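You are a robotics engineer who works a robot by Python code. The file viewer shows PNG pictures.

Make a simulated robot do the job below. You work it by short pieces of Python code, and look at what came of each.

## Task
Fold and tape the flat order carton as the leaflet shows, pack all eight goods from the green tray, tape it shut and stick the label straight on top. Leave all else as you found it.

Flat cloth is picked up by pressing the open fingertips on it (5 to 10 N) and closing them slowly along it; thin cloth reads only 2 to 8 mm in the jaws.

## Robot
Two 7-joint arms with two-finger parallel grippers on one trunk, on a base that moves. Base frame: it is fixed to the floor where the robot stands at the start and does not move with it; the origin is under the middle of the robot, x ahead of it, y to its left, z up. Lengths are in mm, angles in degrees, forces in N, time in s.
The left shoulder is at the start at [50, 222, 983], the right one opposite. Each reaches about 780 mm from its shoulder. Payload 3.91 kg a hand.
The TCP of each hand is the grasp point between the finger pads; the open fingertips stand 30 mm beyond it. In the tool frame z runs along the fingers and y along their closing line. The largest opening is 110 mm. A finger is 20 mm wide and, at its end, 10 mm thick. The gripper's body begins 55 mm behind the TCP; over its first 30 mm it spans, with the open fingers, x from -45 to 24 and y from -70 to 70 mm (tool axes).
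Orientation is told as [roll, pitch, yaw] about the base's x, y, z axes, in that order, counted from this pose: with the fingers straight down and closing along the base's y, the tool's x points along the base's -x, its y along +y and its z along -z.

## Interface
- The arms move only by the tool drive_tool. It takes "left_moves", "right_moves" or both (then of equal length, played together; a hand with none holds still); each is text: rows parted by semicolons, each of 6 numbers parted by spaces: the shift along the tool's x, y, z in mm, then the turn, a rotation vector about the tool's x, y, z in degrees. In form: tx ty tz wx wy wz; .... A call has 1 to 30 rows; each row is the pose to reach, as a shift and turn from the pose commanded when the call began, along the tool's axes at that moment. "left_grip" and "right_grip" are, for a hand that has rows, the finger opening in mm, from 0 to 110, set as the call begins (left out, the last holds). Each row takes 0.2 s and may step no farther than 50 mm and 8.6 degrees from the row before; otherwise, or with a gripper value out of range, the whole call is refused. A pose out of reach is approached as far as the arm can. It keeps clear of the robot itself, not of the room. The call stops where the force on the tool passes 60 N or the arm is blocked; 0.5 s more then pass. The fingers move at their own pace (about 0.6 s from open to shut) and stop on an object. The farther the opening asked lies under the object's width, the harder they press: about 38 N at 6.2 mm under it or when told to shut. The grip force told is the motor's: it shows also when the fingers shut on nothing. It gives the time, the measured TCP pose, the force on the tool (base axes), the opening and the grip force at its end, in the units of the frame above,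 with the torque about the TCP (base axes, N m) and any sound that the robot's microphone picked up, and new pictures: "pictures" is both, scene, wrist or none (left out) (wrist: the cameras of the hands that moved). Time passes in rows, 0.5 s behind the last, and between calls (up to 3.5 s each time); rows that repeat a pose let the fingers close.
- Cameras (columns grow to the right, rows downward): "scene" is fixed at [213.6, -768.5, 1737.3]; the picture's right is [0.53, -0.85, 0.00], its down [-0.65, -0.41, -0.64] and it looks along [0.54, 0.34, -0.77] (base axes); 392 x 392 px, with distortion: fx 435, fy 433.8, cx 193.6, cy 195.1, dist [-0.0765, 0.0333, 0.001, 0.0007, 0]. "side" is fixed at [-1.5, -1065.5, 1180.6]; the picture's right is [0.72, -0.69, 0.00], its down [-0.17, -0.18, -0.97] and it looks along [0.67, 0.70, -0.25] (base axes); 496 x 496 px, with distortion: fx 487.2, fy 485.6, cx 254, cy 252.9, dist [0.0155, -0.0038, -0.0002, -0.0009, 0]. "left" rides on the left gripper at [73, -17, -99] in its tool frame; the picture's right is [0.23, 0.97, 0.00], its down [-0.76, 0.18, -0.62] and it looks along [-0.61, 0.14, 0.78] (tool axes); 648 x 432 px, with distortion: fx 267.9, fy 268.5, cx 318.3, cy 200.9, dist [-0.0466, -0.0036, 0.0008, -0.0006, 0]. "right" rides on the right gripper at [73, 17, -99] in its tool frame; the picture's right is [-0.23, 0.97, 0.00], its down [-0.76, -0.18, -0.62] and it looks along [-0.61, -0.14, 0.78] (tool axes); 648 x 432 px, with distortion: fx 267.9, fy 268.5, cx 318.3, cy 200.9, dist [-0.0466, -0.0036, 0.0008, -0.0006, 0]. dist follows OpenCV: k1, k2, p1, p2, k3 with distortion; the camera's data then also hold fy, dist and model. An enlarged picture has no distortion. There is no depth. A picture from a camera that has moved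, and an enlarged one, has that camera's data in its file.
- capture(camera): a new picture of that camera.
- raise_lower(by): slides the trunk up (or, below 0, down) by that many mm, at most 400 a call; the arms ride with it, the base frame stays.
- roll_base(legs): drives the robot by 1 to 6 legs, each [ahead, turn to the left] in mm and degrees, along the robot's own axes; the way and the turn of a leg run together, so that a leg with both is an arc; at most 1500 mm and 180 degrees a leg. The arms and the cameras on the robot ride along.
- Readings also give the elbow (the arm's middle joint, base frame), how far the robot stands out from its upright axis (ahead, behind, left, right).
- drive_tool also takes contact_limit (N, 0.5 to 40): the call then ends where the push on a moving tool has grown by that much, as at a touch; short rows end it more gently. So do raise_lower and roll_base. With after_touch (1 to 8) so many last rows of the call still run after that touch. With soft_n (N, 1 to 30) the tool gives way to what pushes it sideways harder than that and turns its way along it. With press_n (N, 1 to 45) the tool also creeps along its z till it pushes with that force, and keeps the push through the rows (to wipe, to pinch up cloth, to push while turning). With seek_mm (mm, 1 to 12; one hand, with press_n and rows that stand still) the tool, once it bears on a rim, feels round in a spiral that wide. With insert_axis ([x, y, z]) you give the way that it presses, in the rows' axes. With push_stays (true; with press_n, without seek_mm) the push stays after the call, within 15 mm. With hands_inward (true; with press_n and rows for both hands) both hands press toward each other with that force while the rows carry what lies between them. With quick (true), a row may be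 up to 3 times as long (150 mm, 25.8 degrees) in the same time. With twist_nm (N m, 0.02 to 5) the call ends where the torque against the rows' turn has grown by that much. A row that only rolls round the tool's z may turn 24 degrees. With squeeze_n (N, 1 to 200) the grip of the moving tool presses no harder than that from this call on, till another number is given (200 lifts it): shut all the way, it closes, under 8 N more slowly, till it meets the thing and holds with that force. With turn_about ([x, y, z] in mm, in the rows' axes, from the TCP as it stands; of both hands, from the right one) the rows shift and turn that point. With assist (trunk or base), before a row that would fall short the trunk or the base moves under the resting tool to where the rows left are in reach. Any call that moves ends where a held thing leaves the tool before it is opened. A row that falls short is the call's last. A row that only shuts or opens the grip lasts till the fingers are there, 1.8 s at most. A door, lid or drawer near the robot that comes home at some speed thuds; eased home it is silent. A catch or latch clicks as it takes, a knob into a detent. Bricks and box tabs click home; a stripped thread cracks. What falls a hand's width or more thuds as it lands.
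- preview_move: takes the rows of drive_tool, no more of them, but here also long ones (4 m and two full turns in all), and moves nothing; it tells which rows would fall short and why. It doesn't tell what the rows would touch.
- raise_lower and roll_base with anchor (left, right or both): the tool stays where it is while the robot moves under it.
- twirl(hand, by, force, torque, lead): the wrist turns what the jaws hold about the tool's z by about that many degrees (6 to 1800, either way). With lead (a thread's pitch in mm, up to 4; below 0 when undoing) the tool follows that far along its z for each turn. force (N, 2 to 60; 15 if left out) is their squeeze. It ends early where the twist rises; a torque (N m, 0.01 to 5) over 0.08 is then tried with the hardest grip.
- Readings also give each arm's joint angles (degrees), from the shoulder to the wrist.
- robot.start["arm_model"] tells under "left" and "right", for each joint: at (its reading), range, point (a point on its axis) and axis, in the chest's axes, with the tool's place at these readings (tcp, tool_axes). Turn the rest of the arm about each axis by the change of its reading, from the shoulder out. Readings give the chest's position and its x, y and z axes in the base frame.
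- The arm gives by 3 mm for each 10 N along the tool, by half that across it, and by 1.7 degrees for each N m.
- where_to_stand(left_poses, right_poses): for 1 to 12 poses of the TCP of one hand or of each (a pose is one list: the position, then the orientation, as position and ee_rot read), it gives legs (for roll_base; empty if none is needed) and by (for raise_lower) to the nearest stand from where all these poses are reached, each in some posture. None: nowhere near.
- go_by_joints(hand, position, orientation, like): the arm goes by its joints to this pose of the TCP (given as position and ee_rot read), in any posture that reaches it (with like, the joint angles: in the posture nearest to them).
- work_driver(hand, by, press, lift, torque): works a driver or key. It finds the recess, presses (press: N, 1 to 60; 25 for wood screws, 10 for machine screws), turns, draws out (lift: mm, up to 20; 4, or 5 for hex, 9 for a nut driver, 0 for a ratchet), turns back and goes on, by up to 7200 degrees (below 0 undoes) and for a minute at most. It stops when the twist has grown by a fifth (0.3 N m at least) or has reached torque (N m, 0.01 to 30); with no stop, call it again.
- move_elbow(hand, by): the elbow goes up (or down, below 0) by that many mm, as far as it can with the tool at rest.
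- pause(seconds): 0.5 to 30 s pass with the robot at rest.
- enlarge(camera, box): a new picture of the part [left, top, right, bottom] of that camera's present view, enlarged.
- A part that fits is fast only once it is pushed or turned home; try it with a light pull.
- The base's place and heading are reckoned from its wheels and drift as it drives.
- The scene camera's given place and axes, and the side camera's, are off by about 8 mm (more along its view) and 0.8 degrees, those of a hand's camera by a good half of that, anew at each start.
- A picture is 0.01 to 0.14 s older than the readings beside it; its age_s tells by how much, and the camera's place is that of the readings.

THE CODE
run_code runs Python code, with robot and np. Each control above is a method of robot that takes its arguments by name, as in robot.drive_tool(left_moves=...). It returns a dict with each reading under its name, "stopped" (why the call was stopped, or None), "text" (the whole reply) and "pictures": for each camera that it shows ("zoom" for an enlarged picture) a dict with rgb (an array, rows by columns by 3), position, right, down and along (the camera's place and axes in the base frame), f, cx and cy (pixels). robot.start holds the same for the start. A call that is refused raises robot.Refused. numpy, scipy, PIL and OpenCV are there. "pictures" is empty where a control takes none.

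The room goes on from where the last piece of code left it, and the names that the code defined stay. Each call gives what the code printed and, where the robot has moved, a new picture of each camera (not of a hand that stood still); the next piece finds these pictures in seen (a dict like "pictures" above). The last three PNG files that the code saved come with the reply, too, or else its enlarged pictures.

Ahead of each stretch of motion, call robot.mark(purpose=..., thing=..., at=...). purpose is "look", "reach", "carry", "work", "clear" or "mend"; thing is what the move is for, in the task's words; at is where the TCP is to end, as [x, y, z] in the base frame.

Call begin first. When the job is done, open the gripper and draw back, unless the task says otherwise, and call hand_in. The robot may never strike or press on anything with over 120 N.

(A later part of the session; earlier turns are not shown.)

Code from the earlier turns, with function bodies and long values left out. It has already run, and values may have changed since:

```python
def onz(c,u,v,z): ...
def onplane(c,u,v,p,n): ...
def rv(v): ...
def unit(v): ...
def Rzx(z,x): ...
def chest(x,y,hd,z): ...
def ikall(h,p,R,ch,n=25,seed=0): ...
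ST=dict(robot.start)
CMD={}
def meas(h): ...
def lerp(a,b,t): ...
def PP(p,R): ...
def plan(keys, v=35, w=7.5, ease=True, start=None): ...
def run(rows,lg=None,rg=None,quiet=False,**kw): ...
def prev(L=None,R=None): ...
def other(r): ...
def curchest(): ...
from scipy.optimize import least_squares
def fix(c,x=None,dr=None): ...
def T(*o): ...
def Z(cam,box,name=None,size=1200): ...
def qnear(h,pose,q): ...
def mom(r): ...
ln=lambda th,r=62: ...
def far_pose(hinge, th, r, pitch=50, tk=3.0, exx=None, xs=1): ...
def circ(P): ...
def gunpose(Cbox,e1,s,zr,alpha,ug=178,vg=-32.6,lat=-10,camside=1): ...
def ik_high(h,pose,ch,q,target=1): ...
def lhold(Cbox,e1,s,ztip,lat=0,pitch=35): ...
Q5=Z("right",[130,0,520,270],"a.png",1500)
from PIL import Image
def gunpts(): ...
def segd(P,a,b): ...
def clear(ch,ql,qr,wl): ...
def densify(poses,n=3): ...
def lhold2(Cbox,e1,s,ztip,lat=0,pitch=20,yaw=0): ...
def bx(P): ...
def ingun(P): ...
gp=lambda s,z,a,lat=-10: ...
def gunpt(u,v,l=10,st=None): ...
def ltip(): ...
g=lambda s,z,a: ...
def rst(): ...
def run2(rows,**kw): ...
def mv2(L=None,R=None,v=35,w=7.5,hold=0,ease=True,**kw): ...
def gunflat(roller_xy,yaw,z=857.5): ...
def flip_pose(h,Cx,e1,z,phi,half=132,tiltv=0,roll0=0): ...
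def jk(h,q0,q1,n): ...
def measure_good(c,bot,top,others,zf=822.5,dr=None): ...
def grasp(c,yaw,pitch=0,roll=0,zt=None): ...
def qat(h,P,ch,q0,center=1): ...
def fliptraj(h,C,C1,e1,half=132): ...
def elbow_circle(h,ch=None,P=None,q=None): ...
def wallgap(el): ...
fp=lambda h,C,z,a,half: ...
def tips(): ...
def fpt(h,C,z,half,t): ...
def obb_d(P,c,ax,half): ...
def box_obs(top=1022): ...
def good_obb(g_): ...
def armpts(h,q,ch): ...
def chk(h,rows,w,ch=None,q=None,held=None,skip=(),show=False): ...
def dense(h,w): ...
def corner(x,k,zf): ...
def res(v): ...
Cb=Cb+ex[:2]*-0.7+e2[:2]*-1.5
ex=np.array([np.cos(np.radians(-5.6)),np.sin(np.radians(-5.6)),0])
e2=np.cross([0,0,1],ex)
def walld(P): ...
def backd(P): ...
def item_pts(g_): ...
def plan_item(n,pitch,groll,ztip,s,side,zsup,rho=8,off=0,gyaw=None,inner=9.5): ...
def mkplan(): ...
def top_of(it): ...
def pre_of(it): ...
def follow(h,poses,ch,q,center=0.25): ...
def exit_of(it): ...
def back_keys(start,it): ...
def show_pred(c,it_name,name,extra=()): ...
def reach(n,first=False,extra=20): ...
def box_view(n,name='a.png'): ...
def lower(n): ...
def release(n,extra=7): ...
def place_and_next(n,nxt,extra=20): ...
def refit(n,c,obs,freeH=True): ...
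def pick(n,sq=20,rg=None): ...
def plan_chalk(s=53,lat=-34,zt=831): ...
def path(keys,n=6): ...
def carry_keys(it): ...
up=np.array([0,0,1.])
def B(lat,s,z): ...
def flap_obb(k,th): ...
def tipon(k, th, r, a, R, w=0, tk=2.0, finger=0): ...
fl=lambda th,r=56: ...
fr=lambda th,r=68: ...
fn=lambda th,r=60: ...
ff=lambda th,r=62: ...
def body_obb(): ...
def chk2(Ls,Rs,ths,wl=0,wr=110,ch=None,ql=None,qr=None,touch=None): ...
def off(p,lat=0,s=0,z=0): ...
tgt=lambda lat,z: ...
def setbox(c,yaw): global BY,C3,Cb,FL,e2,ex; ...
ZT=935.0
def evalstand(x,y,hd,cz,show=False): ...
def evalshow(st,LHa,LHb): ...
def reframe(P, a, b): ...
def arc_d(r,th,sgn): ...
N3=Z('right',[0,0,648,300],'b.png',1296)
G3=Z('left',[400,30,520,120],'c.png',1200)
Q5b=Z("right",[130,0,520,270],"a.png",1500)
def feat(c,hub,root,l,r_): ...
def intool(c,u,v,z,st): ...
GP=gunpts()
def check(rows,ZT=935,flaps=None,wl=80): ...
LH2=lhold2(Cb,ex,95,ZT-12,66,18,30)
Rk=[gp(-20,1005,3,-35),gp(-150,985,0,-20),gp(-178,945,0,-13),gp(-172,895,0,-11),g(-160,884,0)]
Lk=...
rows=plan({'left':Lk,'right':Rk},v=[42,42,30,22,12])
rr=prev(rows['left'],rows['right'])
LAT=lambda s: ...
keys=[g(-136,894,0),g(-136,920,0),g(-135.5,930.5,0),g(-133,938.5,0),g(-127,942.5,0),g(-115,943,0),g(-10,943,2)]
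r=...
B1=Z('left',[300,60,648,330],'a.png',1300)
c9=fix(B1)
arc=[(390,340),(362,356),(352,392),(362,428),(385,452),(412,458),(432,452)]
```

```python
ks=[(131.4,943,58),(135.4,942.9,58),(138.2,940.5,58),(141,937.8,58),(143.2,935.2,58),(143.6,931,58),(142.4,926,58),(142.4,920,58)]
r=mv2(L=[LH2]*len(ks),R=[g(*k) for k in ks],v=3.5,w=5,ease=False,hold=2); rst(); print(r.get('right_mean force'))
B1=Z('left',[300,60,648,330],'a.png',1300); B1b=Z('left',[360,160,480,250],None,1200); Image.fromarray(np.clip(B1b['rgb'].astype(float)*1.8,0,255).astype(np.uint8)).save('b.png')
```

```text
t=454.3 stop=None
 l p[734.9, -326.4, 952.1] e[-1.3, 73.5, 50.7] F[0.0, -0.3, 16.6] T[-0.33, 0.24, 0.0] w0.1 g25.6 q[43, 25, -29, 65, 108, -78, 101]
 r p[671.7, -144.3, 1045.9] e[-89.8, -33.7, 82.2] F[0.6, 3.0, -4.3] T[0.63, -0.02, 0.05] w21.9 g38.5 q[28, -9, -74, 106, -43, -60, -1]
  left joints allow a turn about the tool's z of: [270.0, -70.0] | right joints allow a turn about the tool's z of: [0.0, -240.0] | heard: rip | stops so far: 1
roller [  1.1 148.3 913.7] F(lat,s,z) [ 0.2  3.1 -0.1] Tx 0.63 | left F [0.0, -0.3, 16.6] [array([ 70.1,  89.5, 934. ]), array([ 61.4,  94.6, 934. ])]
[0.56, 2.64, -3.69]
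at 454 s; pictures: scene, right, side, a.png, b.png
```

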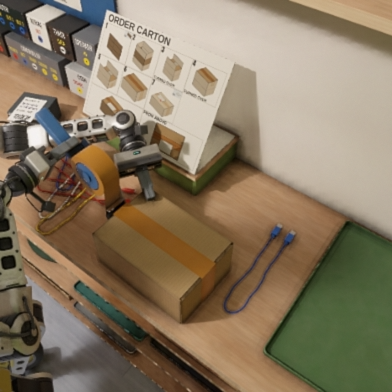

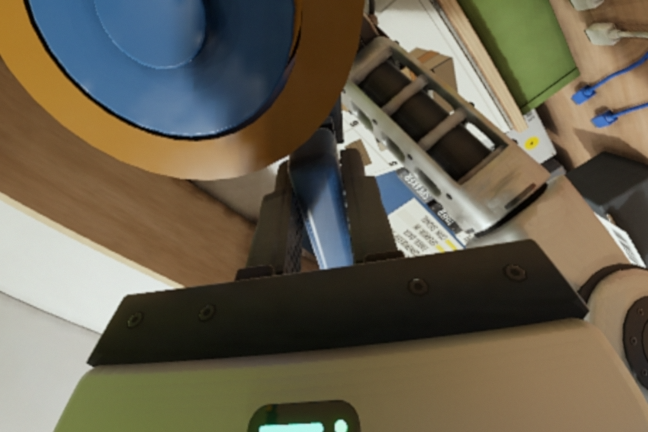

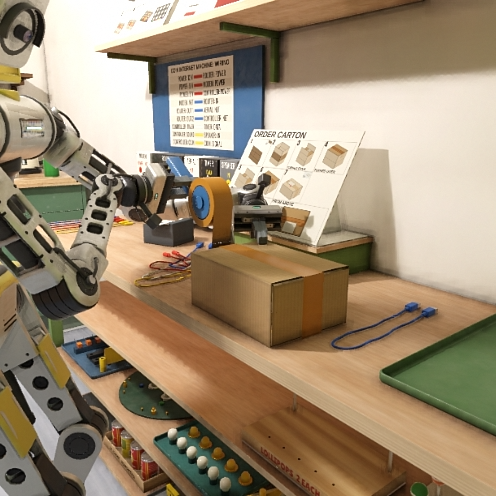

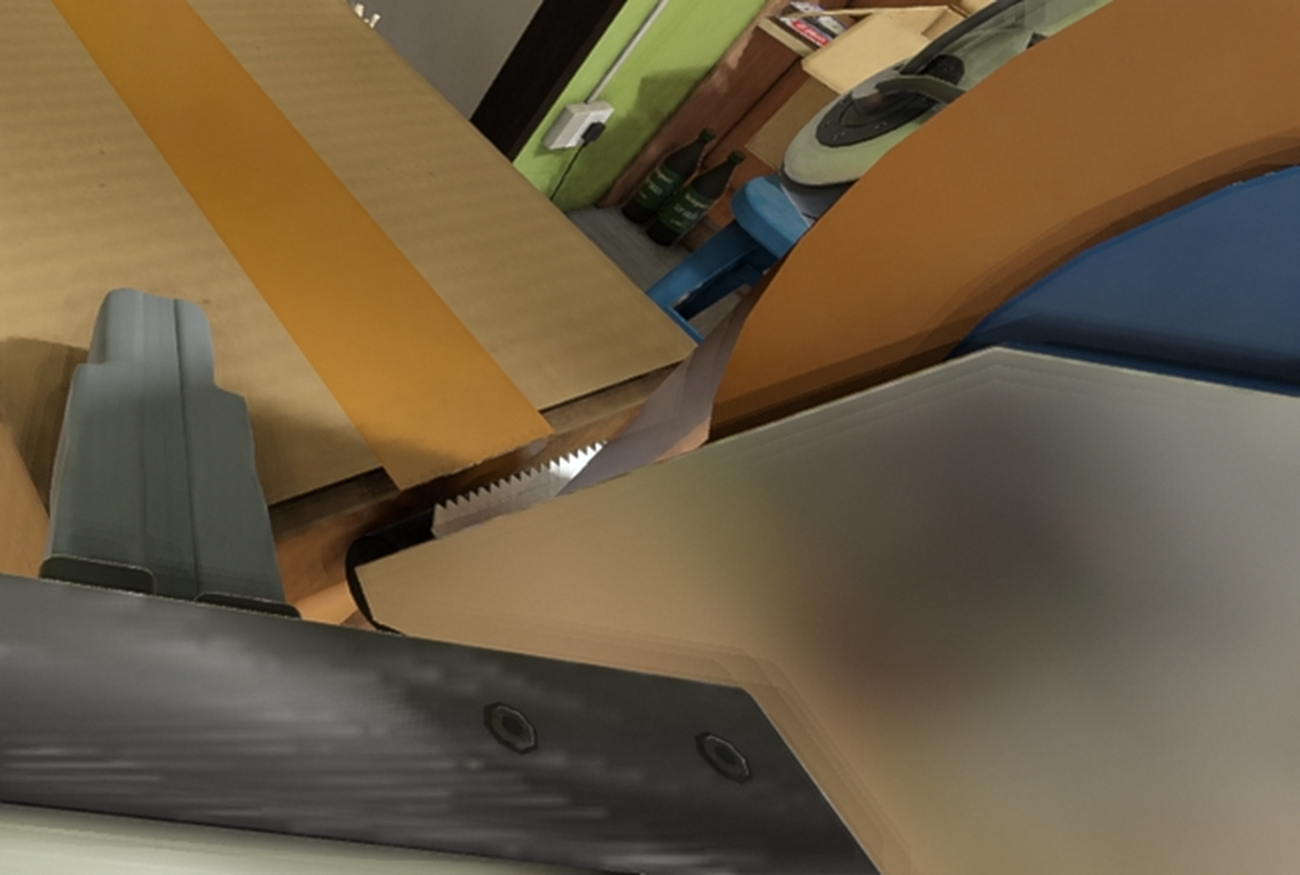

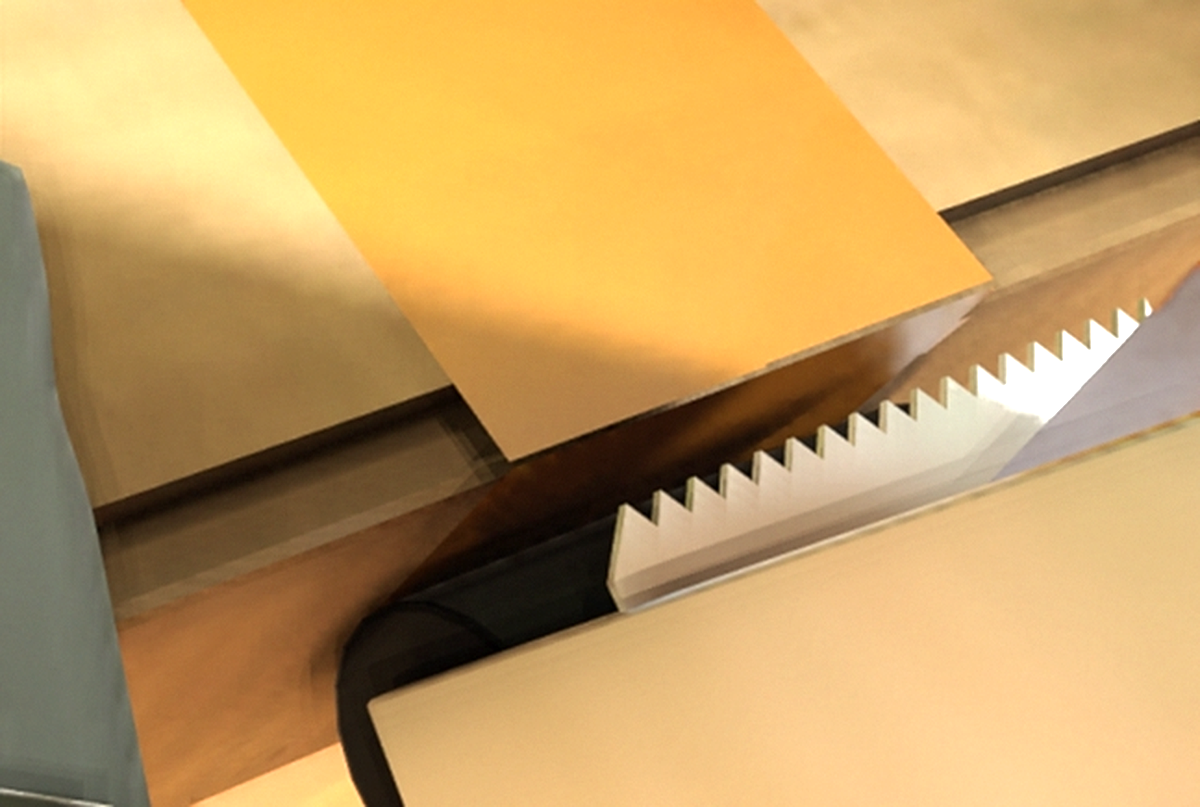

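```python
ks=[(140.3,918,58),(140,890,58)]
r=mv2(L=[LH2]*len(ks),R=[g(*k) for k in ks],v=[3,7],w=5,ease=False,hold=2); rst(); print(r.get('right_mean force'))
B1b=Z('left',[340,150,480,260],None,1200); Image.fromarray(np.clip(B1b['rgb'].astype(float)*1.8,0,255).astype(np.uint8)).save('b.png')
```

```text
t=456.0 stop=None
 l p[734.9, -326.3, 952.1] e[-1.3, 73.5, 50.7] F[-1.3, 0.1, 17.5] T[-0.29, 0.28, -0.02] w0.1 g25.4 q[43, 25, -29, 65, 108, -78, 101]
 r p[669.7, -146.2, 1016.9] e[-89.9, -34.1, 82.4] F[0.5, 4.8, -4.0] T[0.88, -0.08, 0.1] w21.9 g38.2 q[25, -7, -75, 104, -47, -56, 4]
  left joints allow a turn about the tool's z of: [270.0, -70.0] | right joints allow a turn about the tool's z of: [10.0, -240.0] | heard: rip | stops so far: 1
roller [ -0.1 147.1 883.7] F(lat,s,z) [-0.2  4.8  0.2] Tx 0.88 | left F [-1.3, 0.1, 17.5] [array([ 70.1,  89.6, 934. ]), array([ 61.4,  94.7, 934. ])]
[0.85, 4.85, -3.2]
at 456 s; pictures: scene, right, side, b.png
```

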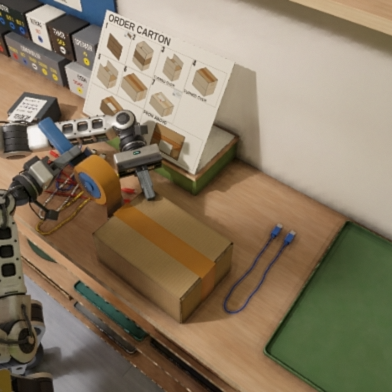

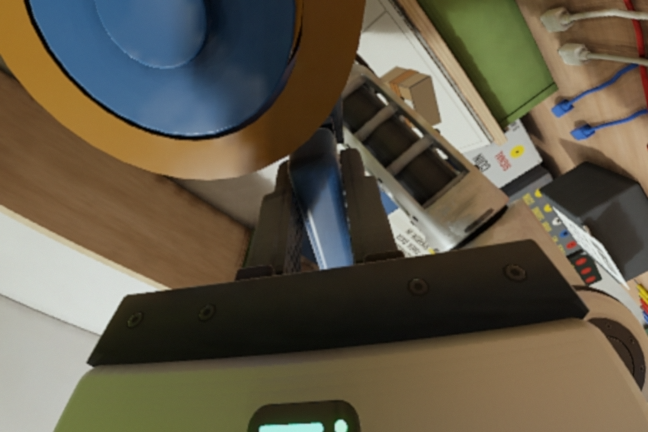

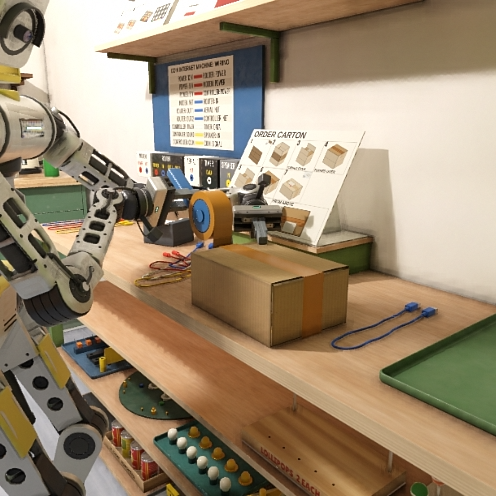

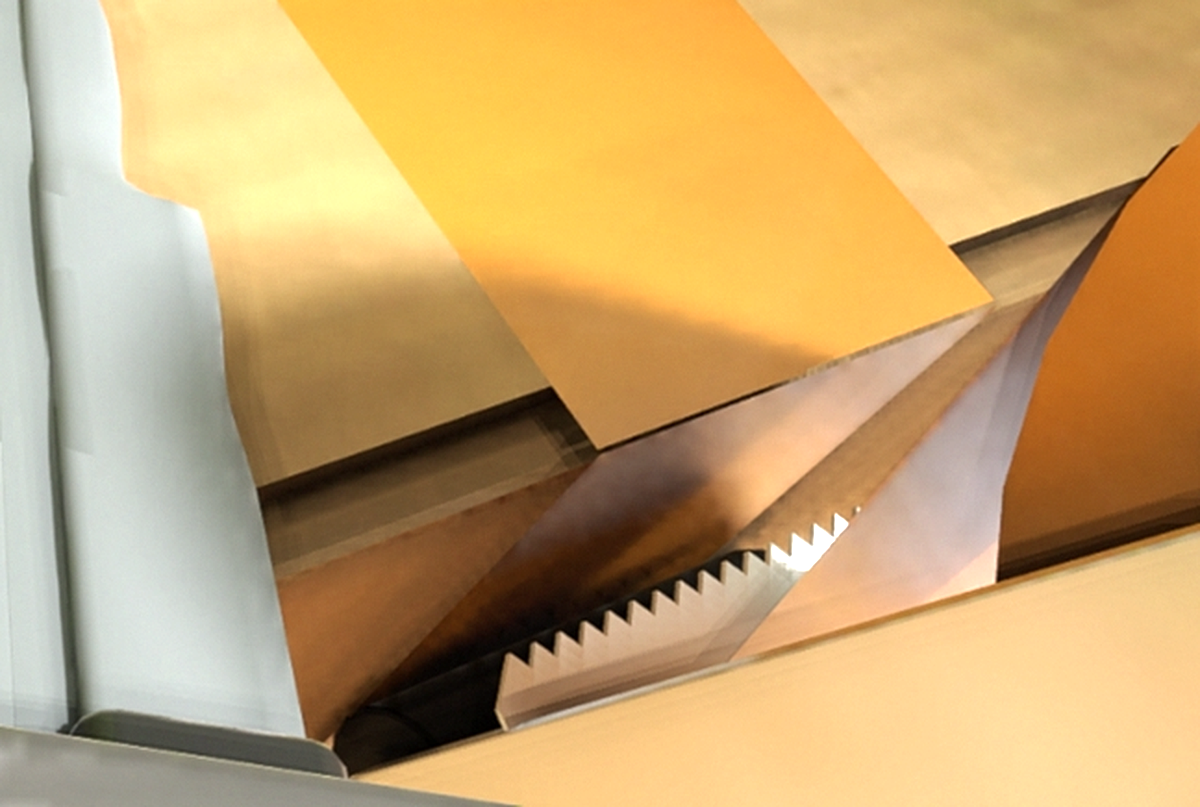

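```python
ks=[(141,889,48),(143,890,38),(143.5,890,34)]
r=mv2(L=[LH2]*3,R=[g(*k) for k in ks],v=[14,12,10],w=[4,3,2],ease=False); rst()
if 'snap' in r['text']:
    k1=gp(180,908,33,-16)
    robot.mark(purpose='clear',thing='tape gun',at=k1[0].round().tolist())
    r=mv2(L=[LH2,LH2],R=[gp(164,894,34,-11),k1],v=[14,20],ease=False); rst()
B1b=Z('left',[300,100,560,300],'c.png',1200)
```

```text
t=458.0 stop=None
 l p[735.0, -326.2, 952.1] e[-1.4, 73.6, 50.5] F[0.7, -0.2, 16.2] T[-0.37, 0.27, -0.03] w0.1 g25.6 q[43, 25, -29, 65, 108, -78, 101]
 r p[661.8, -207.3, 1064.4] e[-90.0, -58.1, 82.5] F[0.8, 4.5, -2.9] T[0.91, -0.03, -0.09] w21.9 g38.0 q[24, -3, -63, 115, -34, -55, 12]
  left joints allow a turn about the tool's z of: [270.0, -70.0] | right joints allow a turn about the tool's z of: [10.0, -280.0] | heard: snap | stops so far: 1
roller [  0.3 151.5 887.1] F(lat,s,z) [0.2 4.6 1.3] Tx 0.91 | left F [0.7, -0.2, 16.2] [array([ 70.2,  89.7, 934.1]), array([ 61.4,  94.8, 934. ])]
t=459.0 stop=None
 l p[734.8, -326.7, 952.1] e[-1.3, 73.5, 50.6] F[0.9, 0.3, 16.4] T[-0.33, 0.26, 0.0] w0.1 g25.1 q[43, 25, -29, 65, 108, -78, 101]
 r p[658.6, -172.8, 1084.5] e[-90.1, -57.2, 82.3] F[0.3, -0.1, -3.7] T[0.24, 0.03, 0.02] w21.9 g38.1 q[26, -8, -67, 114, -36, -61, 11]
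  left joints allow a turn about the tool's z of: [270.0, -70.0] | right joints allow a turn about the tool's z of: [0.0, -280.0] | stops so far: 1
roller [ -7.8 182.4 908.3] F(lat,s,z) [ 0.3 -0.1  0.5] Tx 0.23 | left F [0.9, 0.3, 16.4] [array([ 70. ,  89.2, 934. ]), array([ 61.3,  94.3, 934. ])]
at 459 s; pictures: scene, right, side, c.png
```

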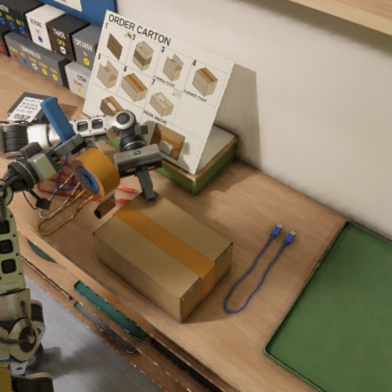

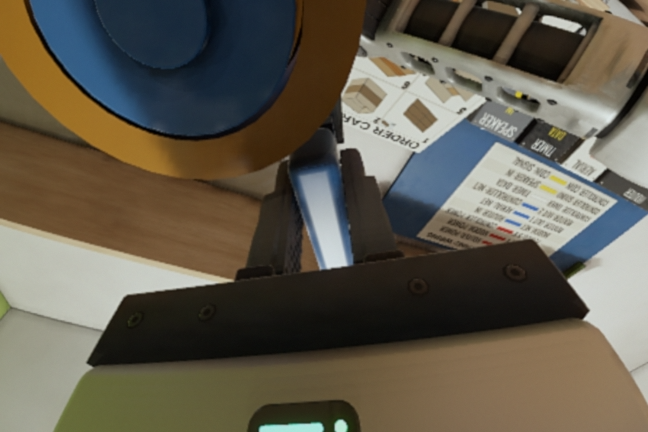

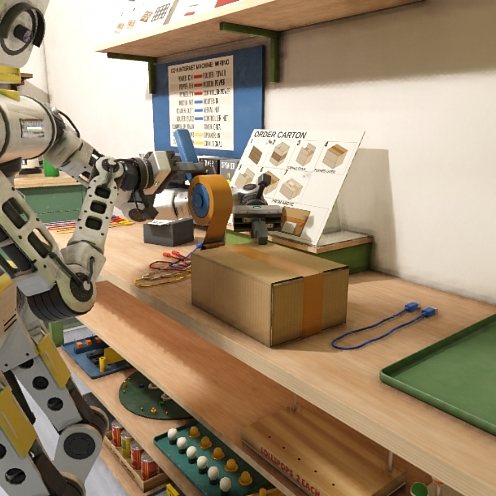

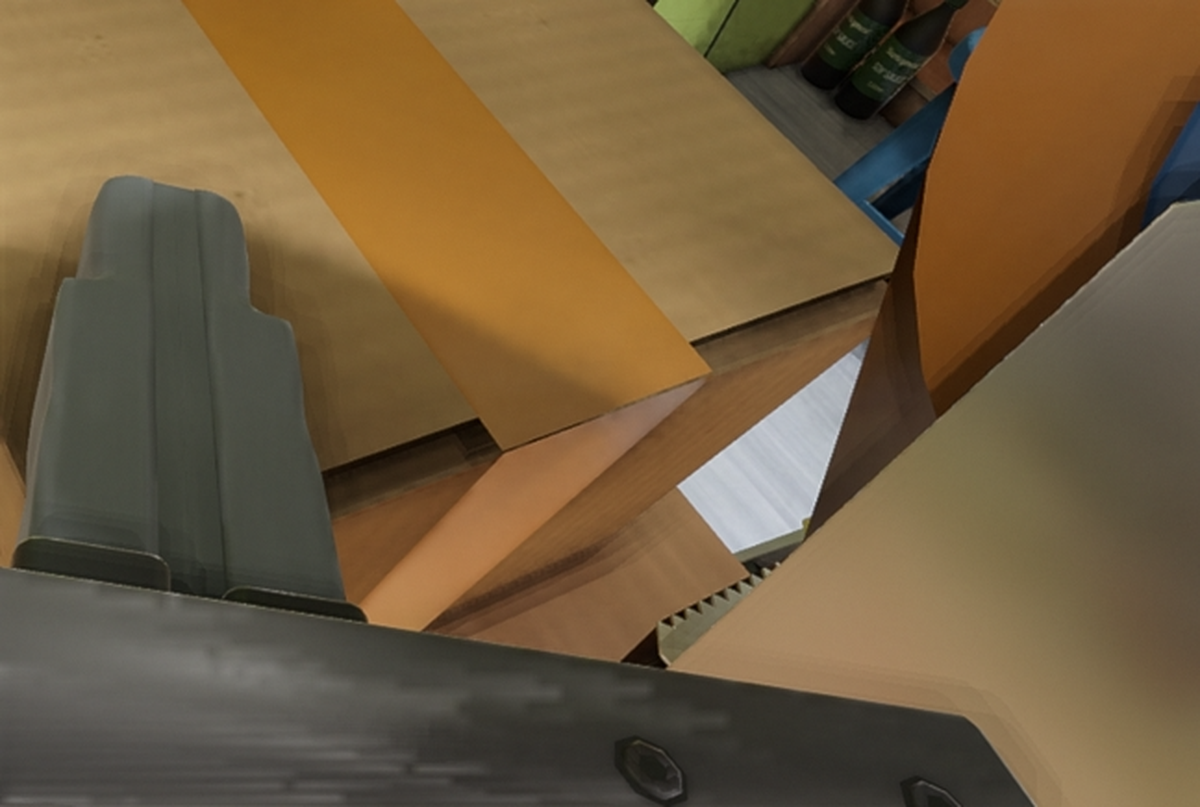

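```python
c3=fix(N3); c0=fix(Q5)
print('yellow plugs now',[onz(c3,u,v,824).round() for u,v in[(358,515),(375,531)]],'then',[onz(c0,u,v,824).round() for u,v in[(1260,690),(1440,660)]])
cb=fix(Q5b); g3=fix(G3)
def Tt(*o):
    P=T(*o); return P
print('label NL',Tt((Q5b,66,697),(G3,535,457),(N3,201,205)))
print('label FL',Tt((G3,453,241),(N3,73,318)))
print('bar',Tt((Q5b,52,806),(G3,473,405),(N3,203,256)))
print('disp corner',Tt((Q5b,228,655),(G3,303,590),(N3,258,213)),'disp FL foot',onz(g3,252,400,820),'then',onz(c0,232,812,820))
```

```text
yellow plugs now [array([945., 535., 824.]), array([947., 570., 824.])] then [array([952., 534., 824.]), array([956., 573., 824.])]
label NL (array([778.3, 227.5, 895.2]), [1.1, 0.6, 1.3])
label FL (array([889.2, 258. , 895.4]), [1.1, 1.1])
bar (array([798.6, 245.7, 892.9]), [1.0, 0.7, 0.9])
disp corner (array([805.5, 256.8, 822.8]), [1.5, 0.4, 1.8]) disp FL foot [915.1 284.7 820. ] then [908.7 281.  820. ]
at 459 s; pictures: none, as the robot has not moved
```

```python
LD=unit([889.2-778.3,258-227.5,0]); LN=np.cross(up,LD); LC0=np.array([778.3,227.5,895.3])-LN*37
def lab_pose(endc,d,pitch,xs,depth=17):
    # endc: middle of the label's gripped end; d: horizontal direction along the label; xs=+1: camera to the left of d
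    z=d*np.cos(np.radians(pitch))-up*np.sin(np.radians(pitch)); R=Rzx(z,np.cross(up,d)*xs)
    return (endc+z*depth-z*30,R)
for st in[(255,-63,-40,1176),(255,-63,-20,1176),(255,-63,0,1176),(255,-130,-20,1176),(255,-130,-5,1176)]:
    ch=chest(*st); print(st)
    for xs in(1,-1):
        for nm,P in(('pick',lab_pose(LC0,LD,0,xs)),('place',lab_pose(B(-45,55,955),-e2,10,xs))):
            print('  ',xs,nm,[(m,q.round().astype(int).tolist(),e.round().astype(int).tolist()) for m,q,e in ikall('left',*P,ch,n=14)][:3])
```

```text
(255, -63, -40, 1176)
   1 pick [(20, [-46, 14, 23, 120, -74, -44, 14], [339, 259, 962]), (11, [-55, 41, 10, 120, -65, -71, 26], [432, 336, 1031]), (8, [157, 96, 131, 120, -39, -107, 54], [621, 304, 1129])]
   1 place [(33, [45, 43, -73, 111, 14, -9, -48], [686, 112, 1017]), (33, [31, 38, -56, 111, 52, -16, -95], [651, 117, 973]), (33, [56, 44, -87, 111, -30, -10, 2], [705, 102, 1051])]
   -1 pick [(17, [-34, -6, 37, 120, 102, 21, 4], [306, 160, 922]), (8, [-27, 84, -45, 120, -39, -107, -126], [619, 306, 1129]), (8, [156, 96, 132, 120, -39, -107, -126], [621, 305, 1129])]
   -1 place [(33, [29, 36, -52, 111, -125, 18, -100], [641, 117, 964]), (33, [36, 40, -61, 111, 45, -13, 95], [663, 117, 987]), (30, [73, 43, -108, 111, -57, -20, -142], [726, 78, 1104])]
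(255, -63, -20, 1176)
   1 pick [(30, [-16, 50, -23, 114, -59, -70, 15], [419, 352, 983]), (28, [9, 66, -58, 114, -49, -87, 28], [498, 367, 1043]), (7, [-19, -1, 17, 114, 109, 20, 165], [304, 157, 888])]
   1 place [(42, [66, 19, -96, 92, 59, 2, -83], [651, 110, 1058]), (42, [64, 19, -94, 92, -5, 1, -20], [648, 112, 1050]), (21, [22, -2, -36, 92, 66, -49, -141], [486, 64, 906])]
   -1 pick [(22, [-19, -1, 17, 114, 110, 20, -16], [304, 154, 888]), (15, [-5, 61, -41, 114, -53, -80, -157], [467, 366, 1019]), (9, [-13, -14, 28, 114, -46, -7, 129], [309, 84, 889])]
   -1 place [(42, [66, 19, -96, 93, 50, 2, 106], [650, 110, 1056]), (41, [67, 18, -97, 92, -115, -2, -88], [652, 109, 1060]), (38, [61, 19, -89, 92, -75, 4, -134], [641, 115, 1036])]
(255, -63, 0, 1176)
   1 pick [(43, [16, 38, -50, 101, -57, -61, 8], [385, 332, 946]), (9, [-3, 5, -8, 101, 110, 25, 163], [307, 181, 879]), (9, [-3, -14, 8, 101, -55, -8, -49], [308, 91, 886])]
   1 place [(16, [68, -7, -100, 71, -8, 16, -14], [576, 103, 1064]), (15, [47, -8, -72, 71, 104, -31, -153], [522, 97, 981]), (15, [74, -8, -107, 71, 20, 16, -35], [583, 97, 1088])]
   -1 pick [(20, [-4, -3, -1, 101, 111, 18, -25], [304, 143, 878]), (9, [32, 45, -71, 101, -50, -72, -163], [428, 356, 988]), (8, [-3, -15, 9, 101, -48, -7, 123], [309, 84, 887])]
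   -1 place [(15, [50, -8, -76, 71, -70, 28, -155], [532, 101, 992]), (11, [82, -12, -120, 71, -125, -23, -58], [588, 80, 1128]), (8, [34, -15, -54, 71, -98, 46, -152], [472, 66, 947])]
(255, -130, -20, 1176)
   1 pick [(32, [-26, 63, -17, 112, -56, -69, 29], [425, 323, 1040]), (32, [-30, 33, 7, 112, -66, -42, 12], [333, 252, 951]), (31, [8, 77, -63, 112, -47, -84, 41], [495, 323, 1094])]
   1 place [(40, [66, 31, -97, 104, 56, 3, -82], [651, 108, 1064]), (40, [62, 31, -93, 104, -20, 2, -8], [644, 112, 1051]), (21, [11, -2, -24, 104, 66, -62, -145], [441, 20, 887])]
   -1 pick [(31, [-5, 75, -48, 112, -49, -81, -141], [480, 326, 1083]), (27, [-21, 4, 27, 112, 122, 13, -20], [304, 119, 893]), (23, [-24, 66, -22, 112, -55, -72, -149], [437, 326, 1050])]
   -1 place [(40, [66, 31, -98, 104, 61, 4, 93], [651, 108, 1066]), (40, [66, 31, -98, 104, -120, -3, -85], [651, 108, 1066]), (40, [40, 28, -66, 104, 87, -21, 50], [591, 115, 974])]
(255, -130, -5, 1176)
   1 pick [(40, [8, 53, -43, 104, -55, -60, 19], [384, 313, 991]), (40, [-7, 33, -14, 104, -63, -39, 3], [326, 245, 923]), (19, [-6, -4, 18, 104, -17, -8, -76], [312, 72, 878])]
   1 place [(35, [69, 12, -100, 90, -1, 11, -22], [601, 106, 1067]), (32, [80, 9, -114, 90, 54, 17, -67], [616, 89, 1116]), (20, [25, -3, -44, 90, 77, -54, -147], [458, 47, 913])]
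   -1 pick [(28, [-8, 5, 10, 104, 126, 14, -30], [305, 120, 880]), (19, [-6, -4, 17, 104, -22, -8, 110], [311, 76, 878]), (14, [12, 56, -50, 104, -54, -63, -158], [395, 319, 1003])]
   -1 place [(31, [81, 8, -115, 90, -124, -17, -69], [617, 87, 1120]), (29, [72, 12, -104, 90, 16, 11, 143], [606, 103, 1079]), (24, [50, 12, -76, 90, -72, 24, -148], [555, 108, 988])]
at 459 s; pictures: none, as the robot has not moved
```

```python
S0=tuple(ST['robot x, y, heading']); SH=(260,110,88.3); CH=curchest(); CHH=chest(*SH,1176)
HOME=PP([875.8,433.5,858],[0,0,-6.6])
for P in(HOME,(HOME[0]+[-40,0,130],HOME[1])):
    print([(m,q.round().astype(int).tolist(),e.round().astype(int).tolist()) for m,q,e in ikall('right',*P,CHH,n=14) if q[5]<0][:3])
CARRY3_H=PP([640,470,1130],[0,-35,70]); CARRY3=reframe(CARRY3_H,SH,S0); print(CARRY3[0])
a=gp(105,1012,8,-40)
Rk=[gp(174,975,24,-35),a,(np.array([560,-470,1185.]),lerp(a,CARRY3,0.4)[1]),CARRY3]
LT=lhold2(Cb,ex,110,1062,0,18,15)
Lk=[lhold2(Cb,ex,100,ZT+14,68,18,29),lhold2(Cb,ex,112,ZT+30,68,18,27),lerp(lhold2(Cb,ex,112,ZT+30,68,18,27),LT,0.35),LT]
rows=plan({'left':Lk,'right':Rk},v=[26,38,44,44],w=8.2); check(rows,wl=0)
W=CARRY3[0]+np.vstack([GP,dense('right',22)])@CARRY3[1].T; print('radius',np.linalg.norm(W[:,:2]-S0[:2],axis=1).max(),'zmin',W[:,2].min())
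F=follow('right',rows['right'],CH,ST['right_joint angles']); q1=F[-1][0]; print(F[-1][4].round())
ks=[(HOME[0]+[-70,10,150],lerp(CARRY3_H,HOME,0.8)[1]),(HOME[0]+[0,0,60],HOME[1]),HOME]
rr_=plan({'right':ks},v=40,w=8,start={'right':CARRY3_H})['right']
for (p,R),f in zip(rr_,follow('right',rr_,CHH,q1)): W=p+GP@R.T; print(p.round(),f[0].round(),round(f[2]),f[4].round(),W[:,2].min().round(),W[:,0].max().round())
```

```text
[(42, [18, 83, -34, 72, 88, -73, 80], [778, 176, 1134]), (32, [73, 16, 97, 71, -75, -83, 6], [591, 418, 1091]), (1, [-65, 140, -34, 72, -155, -41, 27], [690, 354, 1254])]
[(31, [22, 97, -29, 88, 96, -84, 89], [780, 152, 1205]), (26, [92, 7, 91, 88, -92, -89, 0], [547, 445, 1184]), (1, [152, 41, 146, 88, 163, -47, 57], [689, 265, 1362])]
[ 302.6 -584.7 1130. ]
[ 657. -180. 1095.] [ 28.  -8. -67. 116. -34. -63.  12.] 0 37 Lel [663.  41. 986.] to box 24.0 zmin 907.0 [30, 65, 158, 102, 92, 123]
[ 650. -189. 1118.] [ 31.  -8. -65. 119. -30. -67.  12.] 0 37 Lel [664.  44. 987.] to box 27.0 zmin 927.0 [37, 83, 175, 115, 112, 134]
[ 643. -199. 1142.] [ 35.  -8. -63. 122. -26. -71.  13.] 0 37 Lel [666.  46. 989.] to box 37.0 zmin 947.0 [44, 99, 192, 126, 133, 145]
[ 636. -213. 1163.] [ 38.  -7. -60. 125. -22. -74.  14.] 0 37 Lel [667.  49. 990.] to box 45.0 zmin 966.0 [46, 115, 212, 133, 154, 161]
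[ 629. -248. 1175.] [ 40.  -3. -55. 128. -15. -74.  17.] 0 38 Lel [667.  54. 990.] to box 42.0 zmin 975.0 [51, 139, 249, 130, 181, 198]
[ 623. -283. 1188.] [ 42.   2. -49. 130.  -7. -74.  19.] 0 38 Lel [668.  59. 990.] to box 51.0 zmin 986.0 [58, 162, 283, 137, 207, 234]
[ 617. -318. 1200.] [ 43.   6. -43. 131.   1. -73.  22.] 0 39 Lel [668.  64. 990.] to box 62.0 zmin 997.0 [59, 185, 315, 155, 234, 270]
[ 604. -356. 1199.] [ 45.   9. -38. 132.   6. -78.  24.] 0 40 Lel [667.  71. 988.] to box 60.0 zmin 995.0 [75, 214, 344, 172, 256, 296]
[ 589. -395. 1194.] [ 47.  12. -33. 132.  10. -86.  27.] 0 42 Lel [667.  77. 988.] to box 54.0 zmin 989.0 [101, 246, 373, 197, 282, 321]
[ 574. -433. 1190.] [ 49.  16. -30. 131.  15. -92.  30.] 0 44 Lel [667.  83. 987.] to box 51.0 zmin 986.0 [128, 278, 401, 209, 311, 348]
[ 558. -471. 1185.] [ 52.  20. -27. 128.  20. -97.  32.] 0 46 Lel [667.  89. 988.] to box 50.0 zmin 985.0 [156, 312, 426, 224, 332, 376]
[ 519. -488. 1176.] [  52.   27.  -24.  132.   27. -104.   38.] 0 47 Lel [667.  95. 989.] to box 70.0 zmin 981.0 [191, 345, 435, 241, 357, 390]
[ 480. -506. 1168.] [  53.   36.  -23.  135.   36. -108.   44.] 0 43 Lel [668. 100. 991.] to box 104.0 zmin 979.0 [225, 379, 444, 264, 383, 407]
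[ 440. -523. 1159.] [  55.   47.  -22.  136.   46. -108.   52.] 0 40 Lel [670. 105. 993.] to box 140.0 zmin 978.0 [259, 413, 453, 290, 410, 426]
[ 401. -541. 1151.] [  55.   59.  -23.  136.   57. -105.   57.] 0 36 Lel [671. 110. 996.] to box 173.0 zmin 978.0 [294, 448, 462, 313, 436, 448]
[ 362. -558. 1143.] [  54.   71.  -23.  136.   66. -101.   59.] 0 32 Lel [ 674.  114. 1000.] to box 202.0 zmin 980.0 [330, 482, 474, 338, 455, 471]
[ 322. -576. 1134.] [ 51.  83. -21. 134.  74. -96.  59.] 0 28 Lel [ 676.  117. 1004.] to box 227.0 zmin 982.0 [367, 513, 488, 364, 477, 497]
[ 303. -585. 1130.] [ 48.  89. -21. 133.  77. -93.  59.] 0 26 Lel [ 678.  120. 1007.] to box 241.0 zmin 983.0 [386, 526, 496, 378, 488, 511]
radius 621.0009908730834 zmin 983.3377830025202
[ -24. -505. 1182.]
[ 650.  468. 1123.] [ 47.  91. -22. 132.  78. -91.  61.] 12 [ 782.  157. 1190.] 980.0 707.0
[ 669.  465. 1109.] [ 43.  96. -23. 130.  79. -87.  66.] 14 [ 780.  143. 1205.] 975.0 733.0
[ 689.  462. 1094.] [ 41.  99. -25. 127.  81. -84.  70.] 17 [ 778.  133. 1217.] 971.0 764.0
[ 708.  459. 1080.] [ 38. 101. -27. 124.  83. -82.  73.] 20 [ 777.  128. 1225.] 967.0 793.0
[ 728.  456. 1066.] [ 36. 102. -29. 120.  84. -81.  76.] 24 [ 776.  127. 1230.] 963.0 821.0
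[ 747.  453. 1051.] [ 34. 103. -31. 116.  86. -80.  79.] 28 [ 775.  127. 1232.] 960.0 847.0
[ 766.  450. 1037.] [ 32. 103. -32. 111.  88. -79.  81.] 33 [ 776.  130. 1231.] 956.0 872.0
[ 786.  447. 1023.] [ 30. 102. -32. 106.  90. -79.  83.] 36 [ 777.  134. 1227.] 952.0 894.0
[ 805.  444. 1008.] [ 28. 100. -33. 100.  92. -80.  85.] 35 [ 778.  140. 1220.] 948.0 915.0
[829. 440. 978.] [ 26.  98. -35.  93.  93. -78.  84.] 37 [ 780.  147. 1209.] 925.0 938.0
[853. 437. 947.] [ 25.  94. -36.  85.  93. -77.  83.] 38 [ 782.  156. 1190.] 901.0 961.0
[876. 434. 916.] [ 24.  89. -36.  76.  92. -78.  81.] 37 [ 781.  167. 1165.] 876.0 983.0
[876. 434. 877.] [ 23.  85. -38.  73.  90. -74.  80.] 41 [ 780.  173. 1148.] 837.0 983.0
[876. 434. 858.] [ 22.  83. -39.  71.  89. -72.  80.] 43 [ 778.  177. 1137.] 818.0 983.0
at 459 s; pictures: none, as the robot has not moved
```

```python
rr=prev(rows['left'],rows['right'])
if 'every row' in rr['text']:
    robot.mark(purpose='carry',thing='tape gun, back to its place',at=CARRY3[0].round().tolist())
    r=run(rows); print(ST['left_elbow'],ST['right_elbow'])
    TOPPIC=dict(left=Z('left',[120,0,520,270],None,1400),scene=Z('scene',[80,170,260,330],'b.png',1200),side=Z('side',[170,200,380,360],None,1200)); BOX_T=(Cb.copy(),-8.0)
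    if not r['stopped'] and np.linalg.norm(meas('right')[0]-CARRY3[0])<8:
        robot.mark(purpose='carry',thing='tape gun, back to its place',at=HOME[0].round().tolist())
        r=other(robot.roll_base(legs=[[0,round(SH[2]-S0[2],1)],[173,0]])); print(ST['left_elbow'],ST['right_elbow'])
        H1=Z('left',[150,0,648,300],'a.png',1400)
```

```text
every row is in reach
t=464.0 stop=None
 l p[664.9, -297.3, 1081.7] e[0.6, 72.0, 67.1] F[0.6, 0.0, -0.1] T[0.0, 0.01, 0.02] w0.1 g25.8 q[38, 40, -28, 110, 97, -58, 145]
 r p[301.3, -584.9, 1130.1] e[0.2, -35.1, -58.0] F[-0.8, -0.1, -4.3] T[-0.13, -0.19, -0.01] w21.9 g37.3 q[25, 80, 6, 133, 73, -101, 56]
  left joints allow a turn about the tool's z of: [310.0, -30.0] | right joints allow a turn about the tool's z of: [120.0, -230.0] | stops so far: 1
[673.0, 118.3, 1006.9] [-5.7, -513.4, 1142.6]
t=471.1 stop=None
 l p[185.0, 581.4, 1079.5] e[0.6, 72.2, -163.2] F[-0.4, 0.5, 0.1] T[0.01, 0.0, -0.03] w0.1 g25.6 q[38, 40, -28, 110, 96, -57, 146]
 r p[637.5, 480.7, 1130.3] e[0.0, -35.1, 71.0] F[0.2, 0.7, -3.5] T[0.22, -0.01, 0.03] w21.9 g37.8 q[26, 81, 4, 133, 74, -100, 56]
  stops so far: 1
base [254.9, 115.4, 89.3] chest [259.8, 114.7, 1179.5] out [506.0, 293.0, 480.0, 585.0]
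[-143.3, 330.3, 1005.9] [776.9, 194.5, 1147.4]
at 471 s; pictures: scene, right, left, side, b.png, a.png
```

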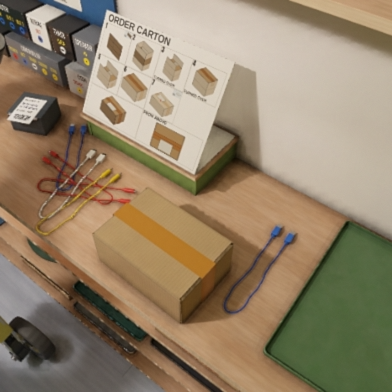

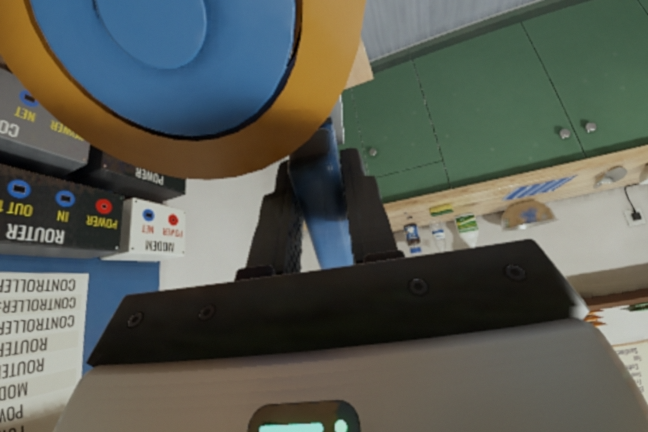

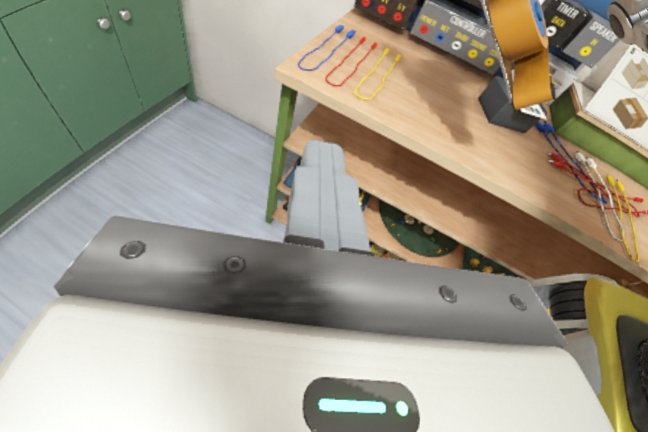

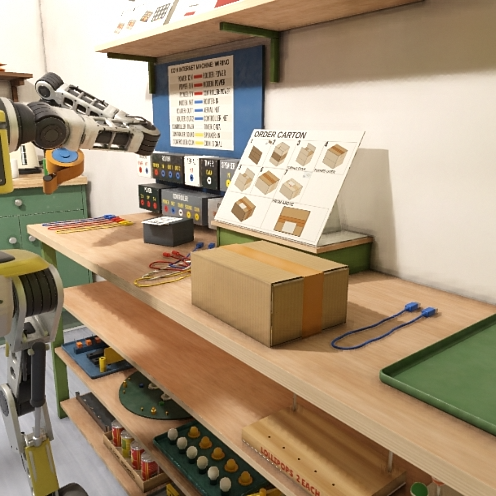

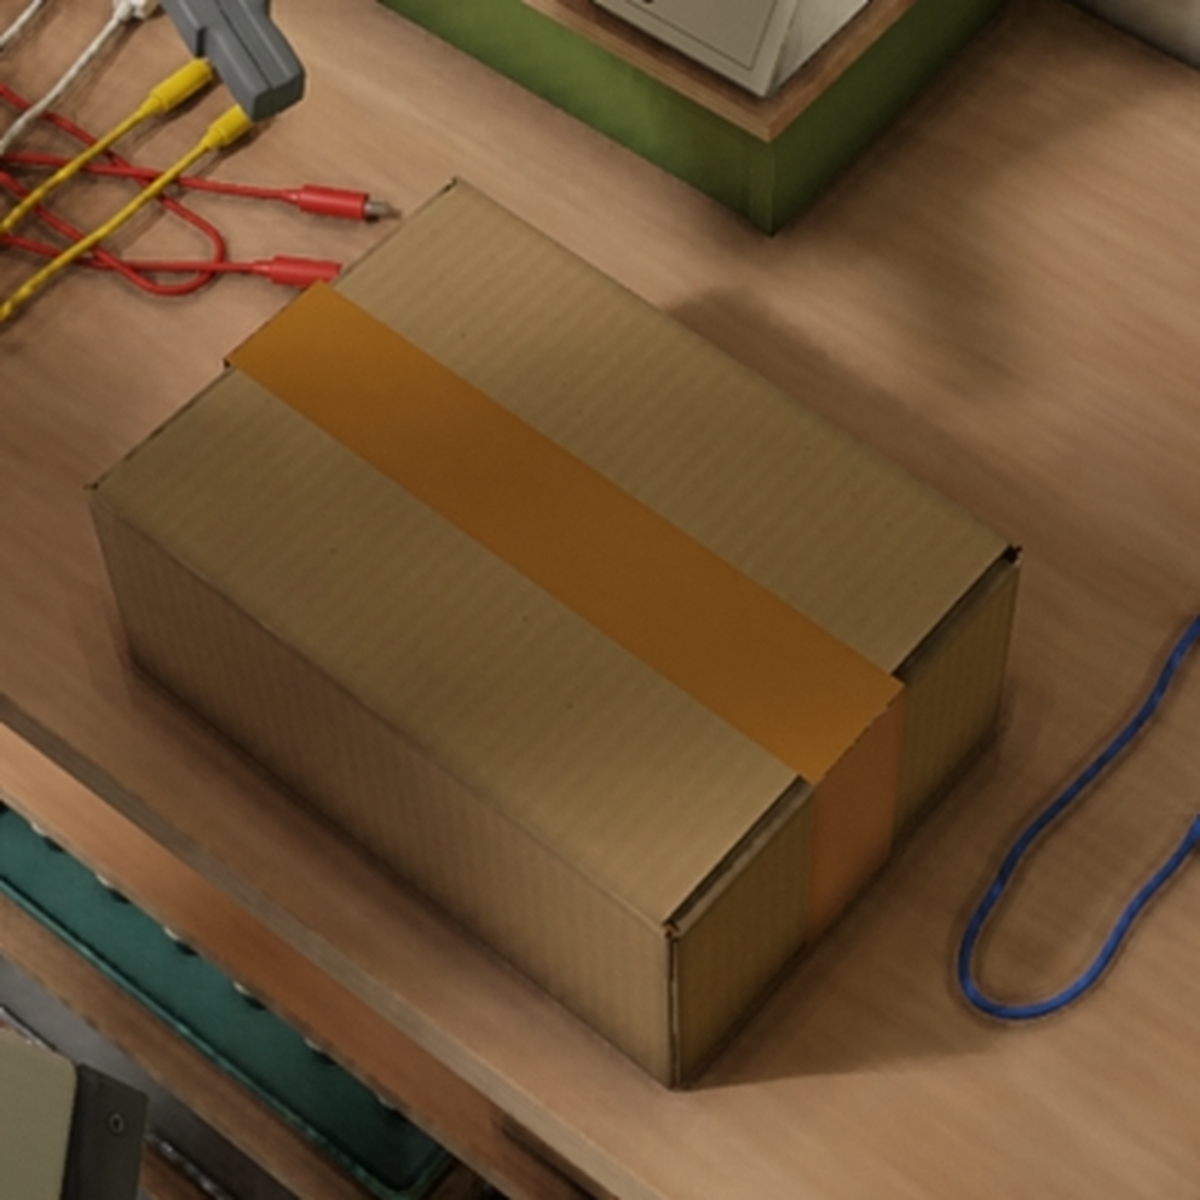

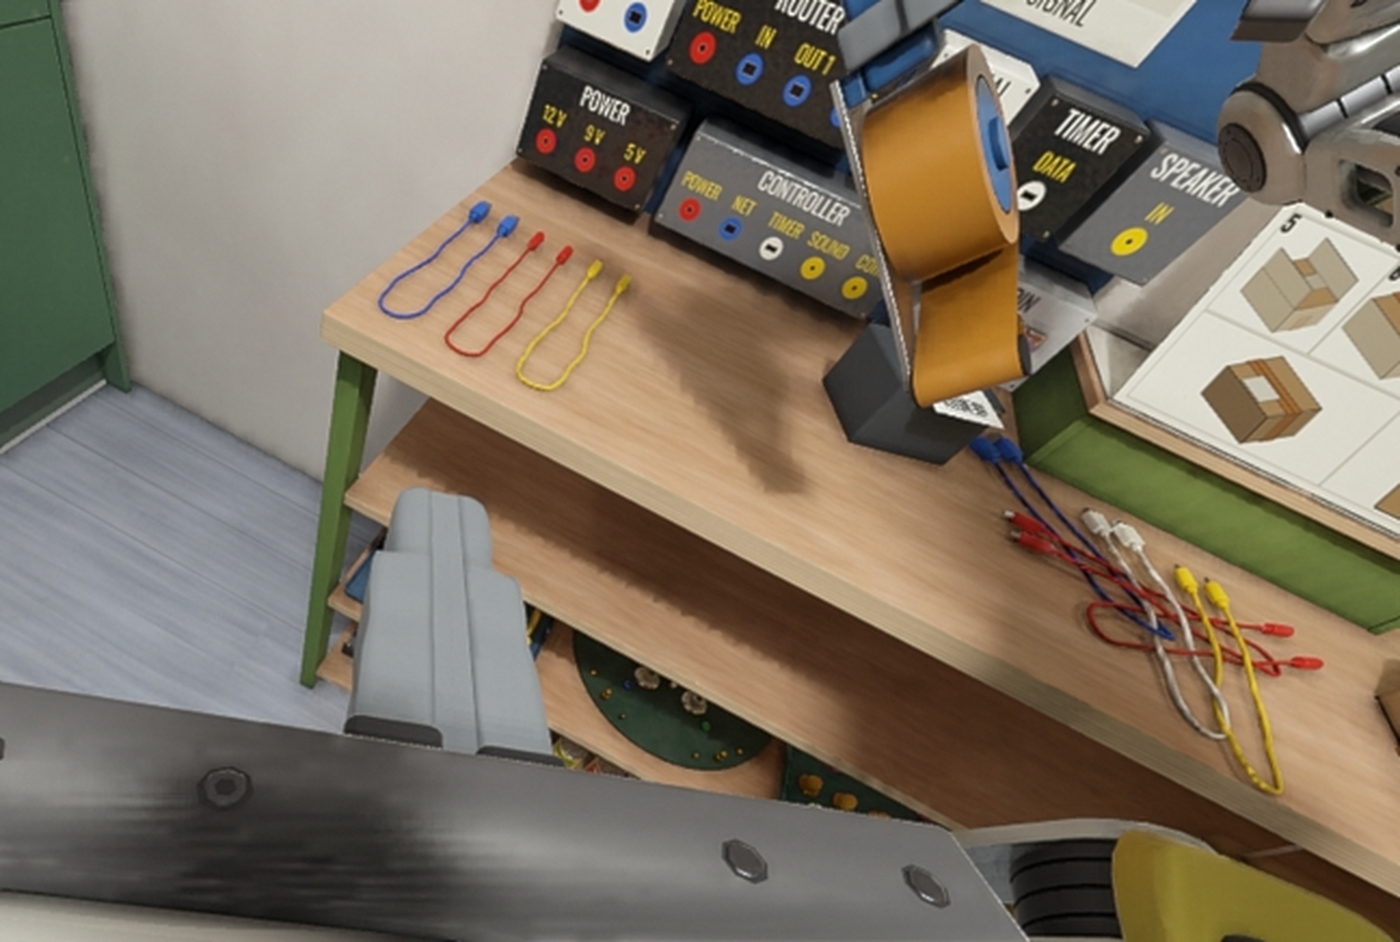

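```python
ch_=fix(H1)
print('disp feet',[onz(ch_,u,v,820).round() for u,v in[(823,381),(848,439),(938,465)]],'plugs',[onz(ch_,u,v,824).round() for u,v in[(631,274),(602,258)]],'controller',[onz(ch_,u,v,825).round() for u,v in[(655,222),(865,320)]])
SHr=tuple(ST['robot x, y, heading']); SL=(253,-63,-20); CH=curchest()
PRE=lab_pose(LC0+LD*-70+up*75,LD,12,1); PRE_H=reframe(PRE,SL,SHr); print(PRE[0],PRE_H[0])
qL=qnear('left',PRE_H,[-16,50,-23,114,-59,-70,15])
for h in CMD: CMD[h]=meas(h)
JL=jk('left',ST['left_joint angles'],qL,8); JL[-1]=PRE_H
for p,R in JL: print(p.round(),R[:,2].round(2),R[:,0].round(2))
```

```text
disp feet [array([911., 287., 820.]), array([813., 260., 820.]), array([837., 153., 820.])] plugs [array([963., 539., 824.]), array([972., 579., 824.])] controller [array([1131.,  533.,  825.]), array([1102.,  228.,  825.])]
[708.4 169.9 973. ] [-115.4  468.2  973. ]
left [-28.  60. -12. 142. -37. -83.  -0.] 0.0 0.0 margin 2
[ 151.  581. 1012.] [ 0.8  0.4 -0.5] [ 0.6 -0.2  0.8]
[108. 575. 956.] [ 0.6  0.5 -0.7] [ 0.8 -0.5  0.4]
[ 59. 564. 915.] [ 0.3  0.6 -0.8] [ 0.8 -0.6 -0.1]
[  9. 548. 894.] [ 0.1  0.6 -0.8] [ 0.5 -0.7 -0.5]
[-38. 530. 890.] [-0.1  0.7 -0.7] [ 0.1 -0.7 -0.7]
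[-76. 510. 905.] [-0.3  0.7 -0.6] [-0.3 -0.7 -0.7]
[-103.  489.  934.] [-0.5  0.8 -0.4] [-0.7 -0.6 -0.4]
[-115.  468.  973.] [-0.6  0.8 -0.2] [-0.8 -0.6  0. ]
at 471 s; pictures: none, as the robot has not moved
```

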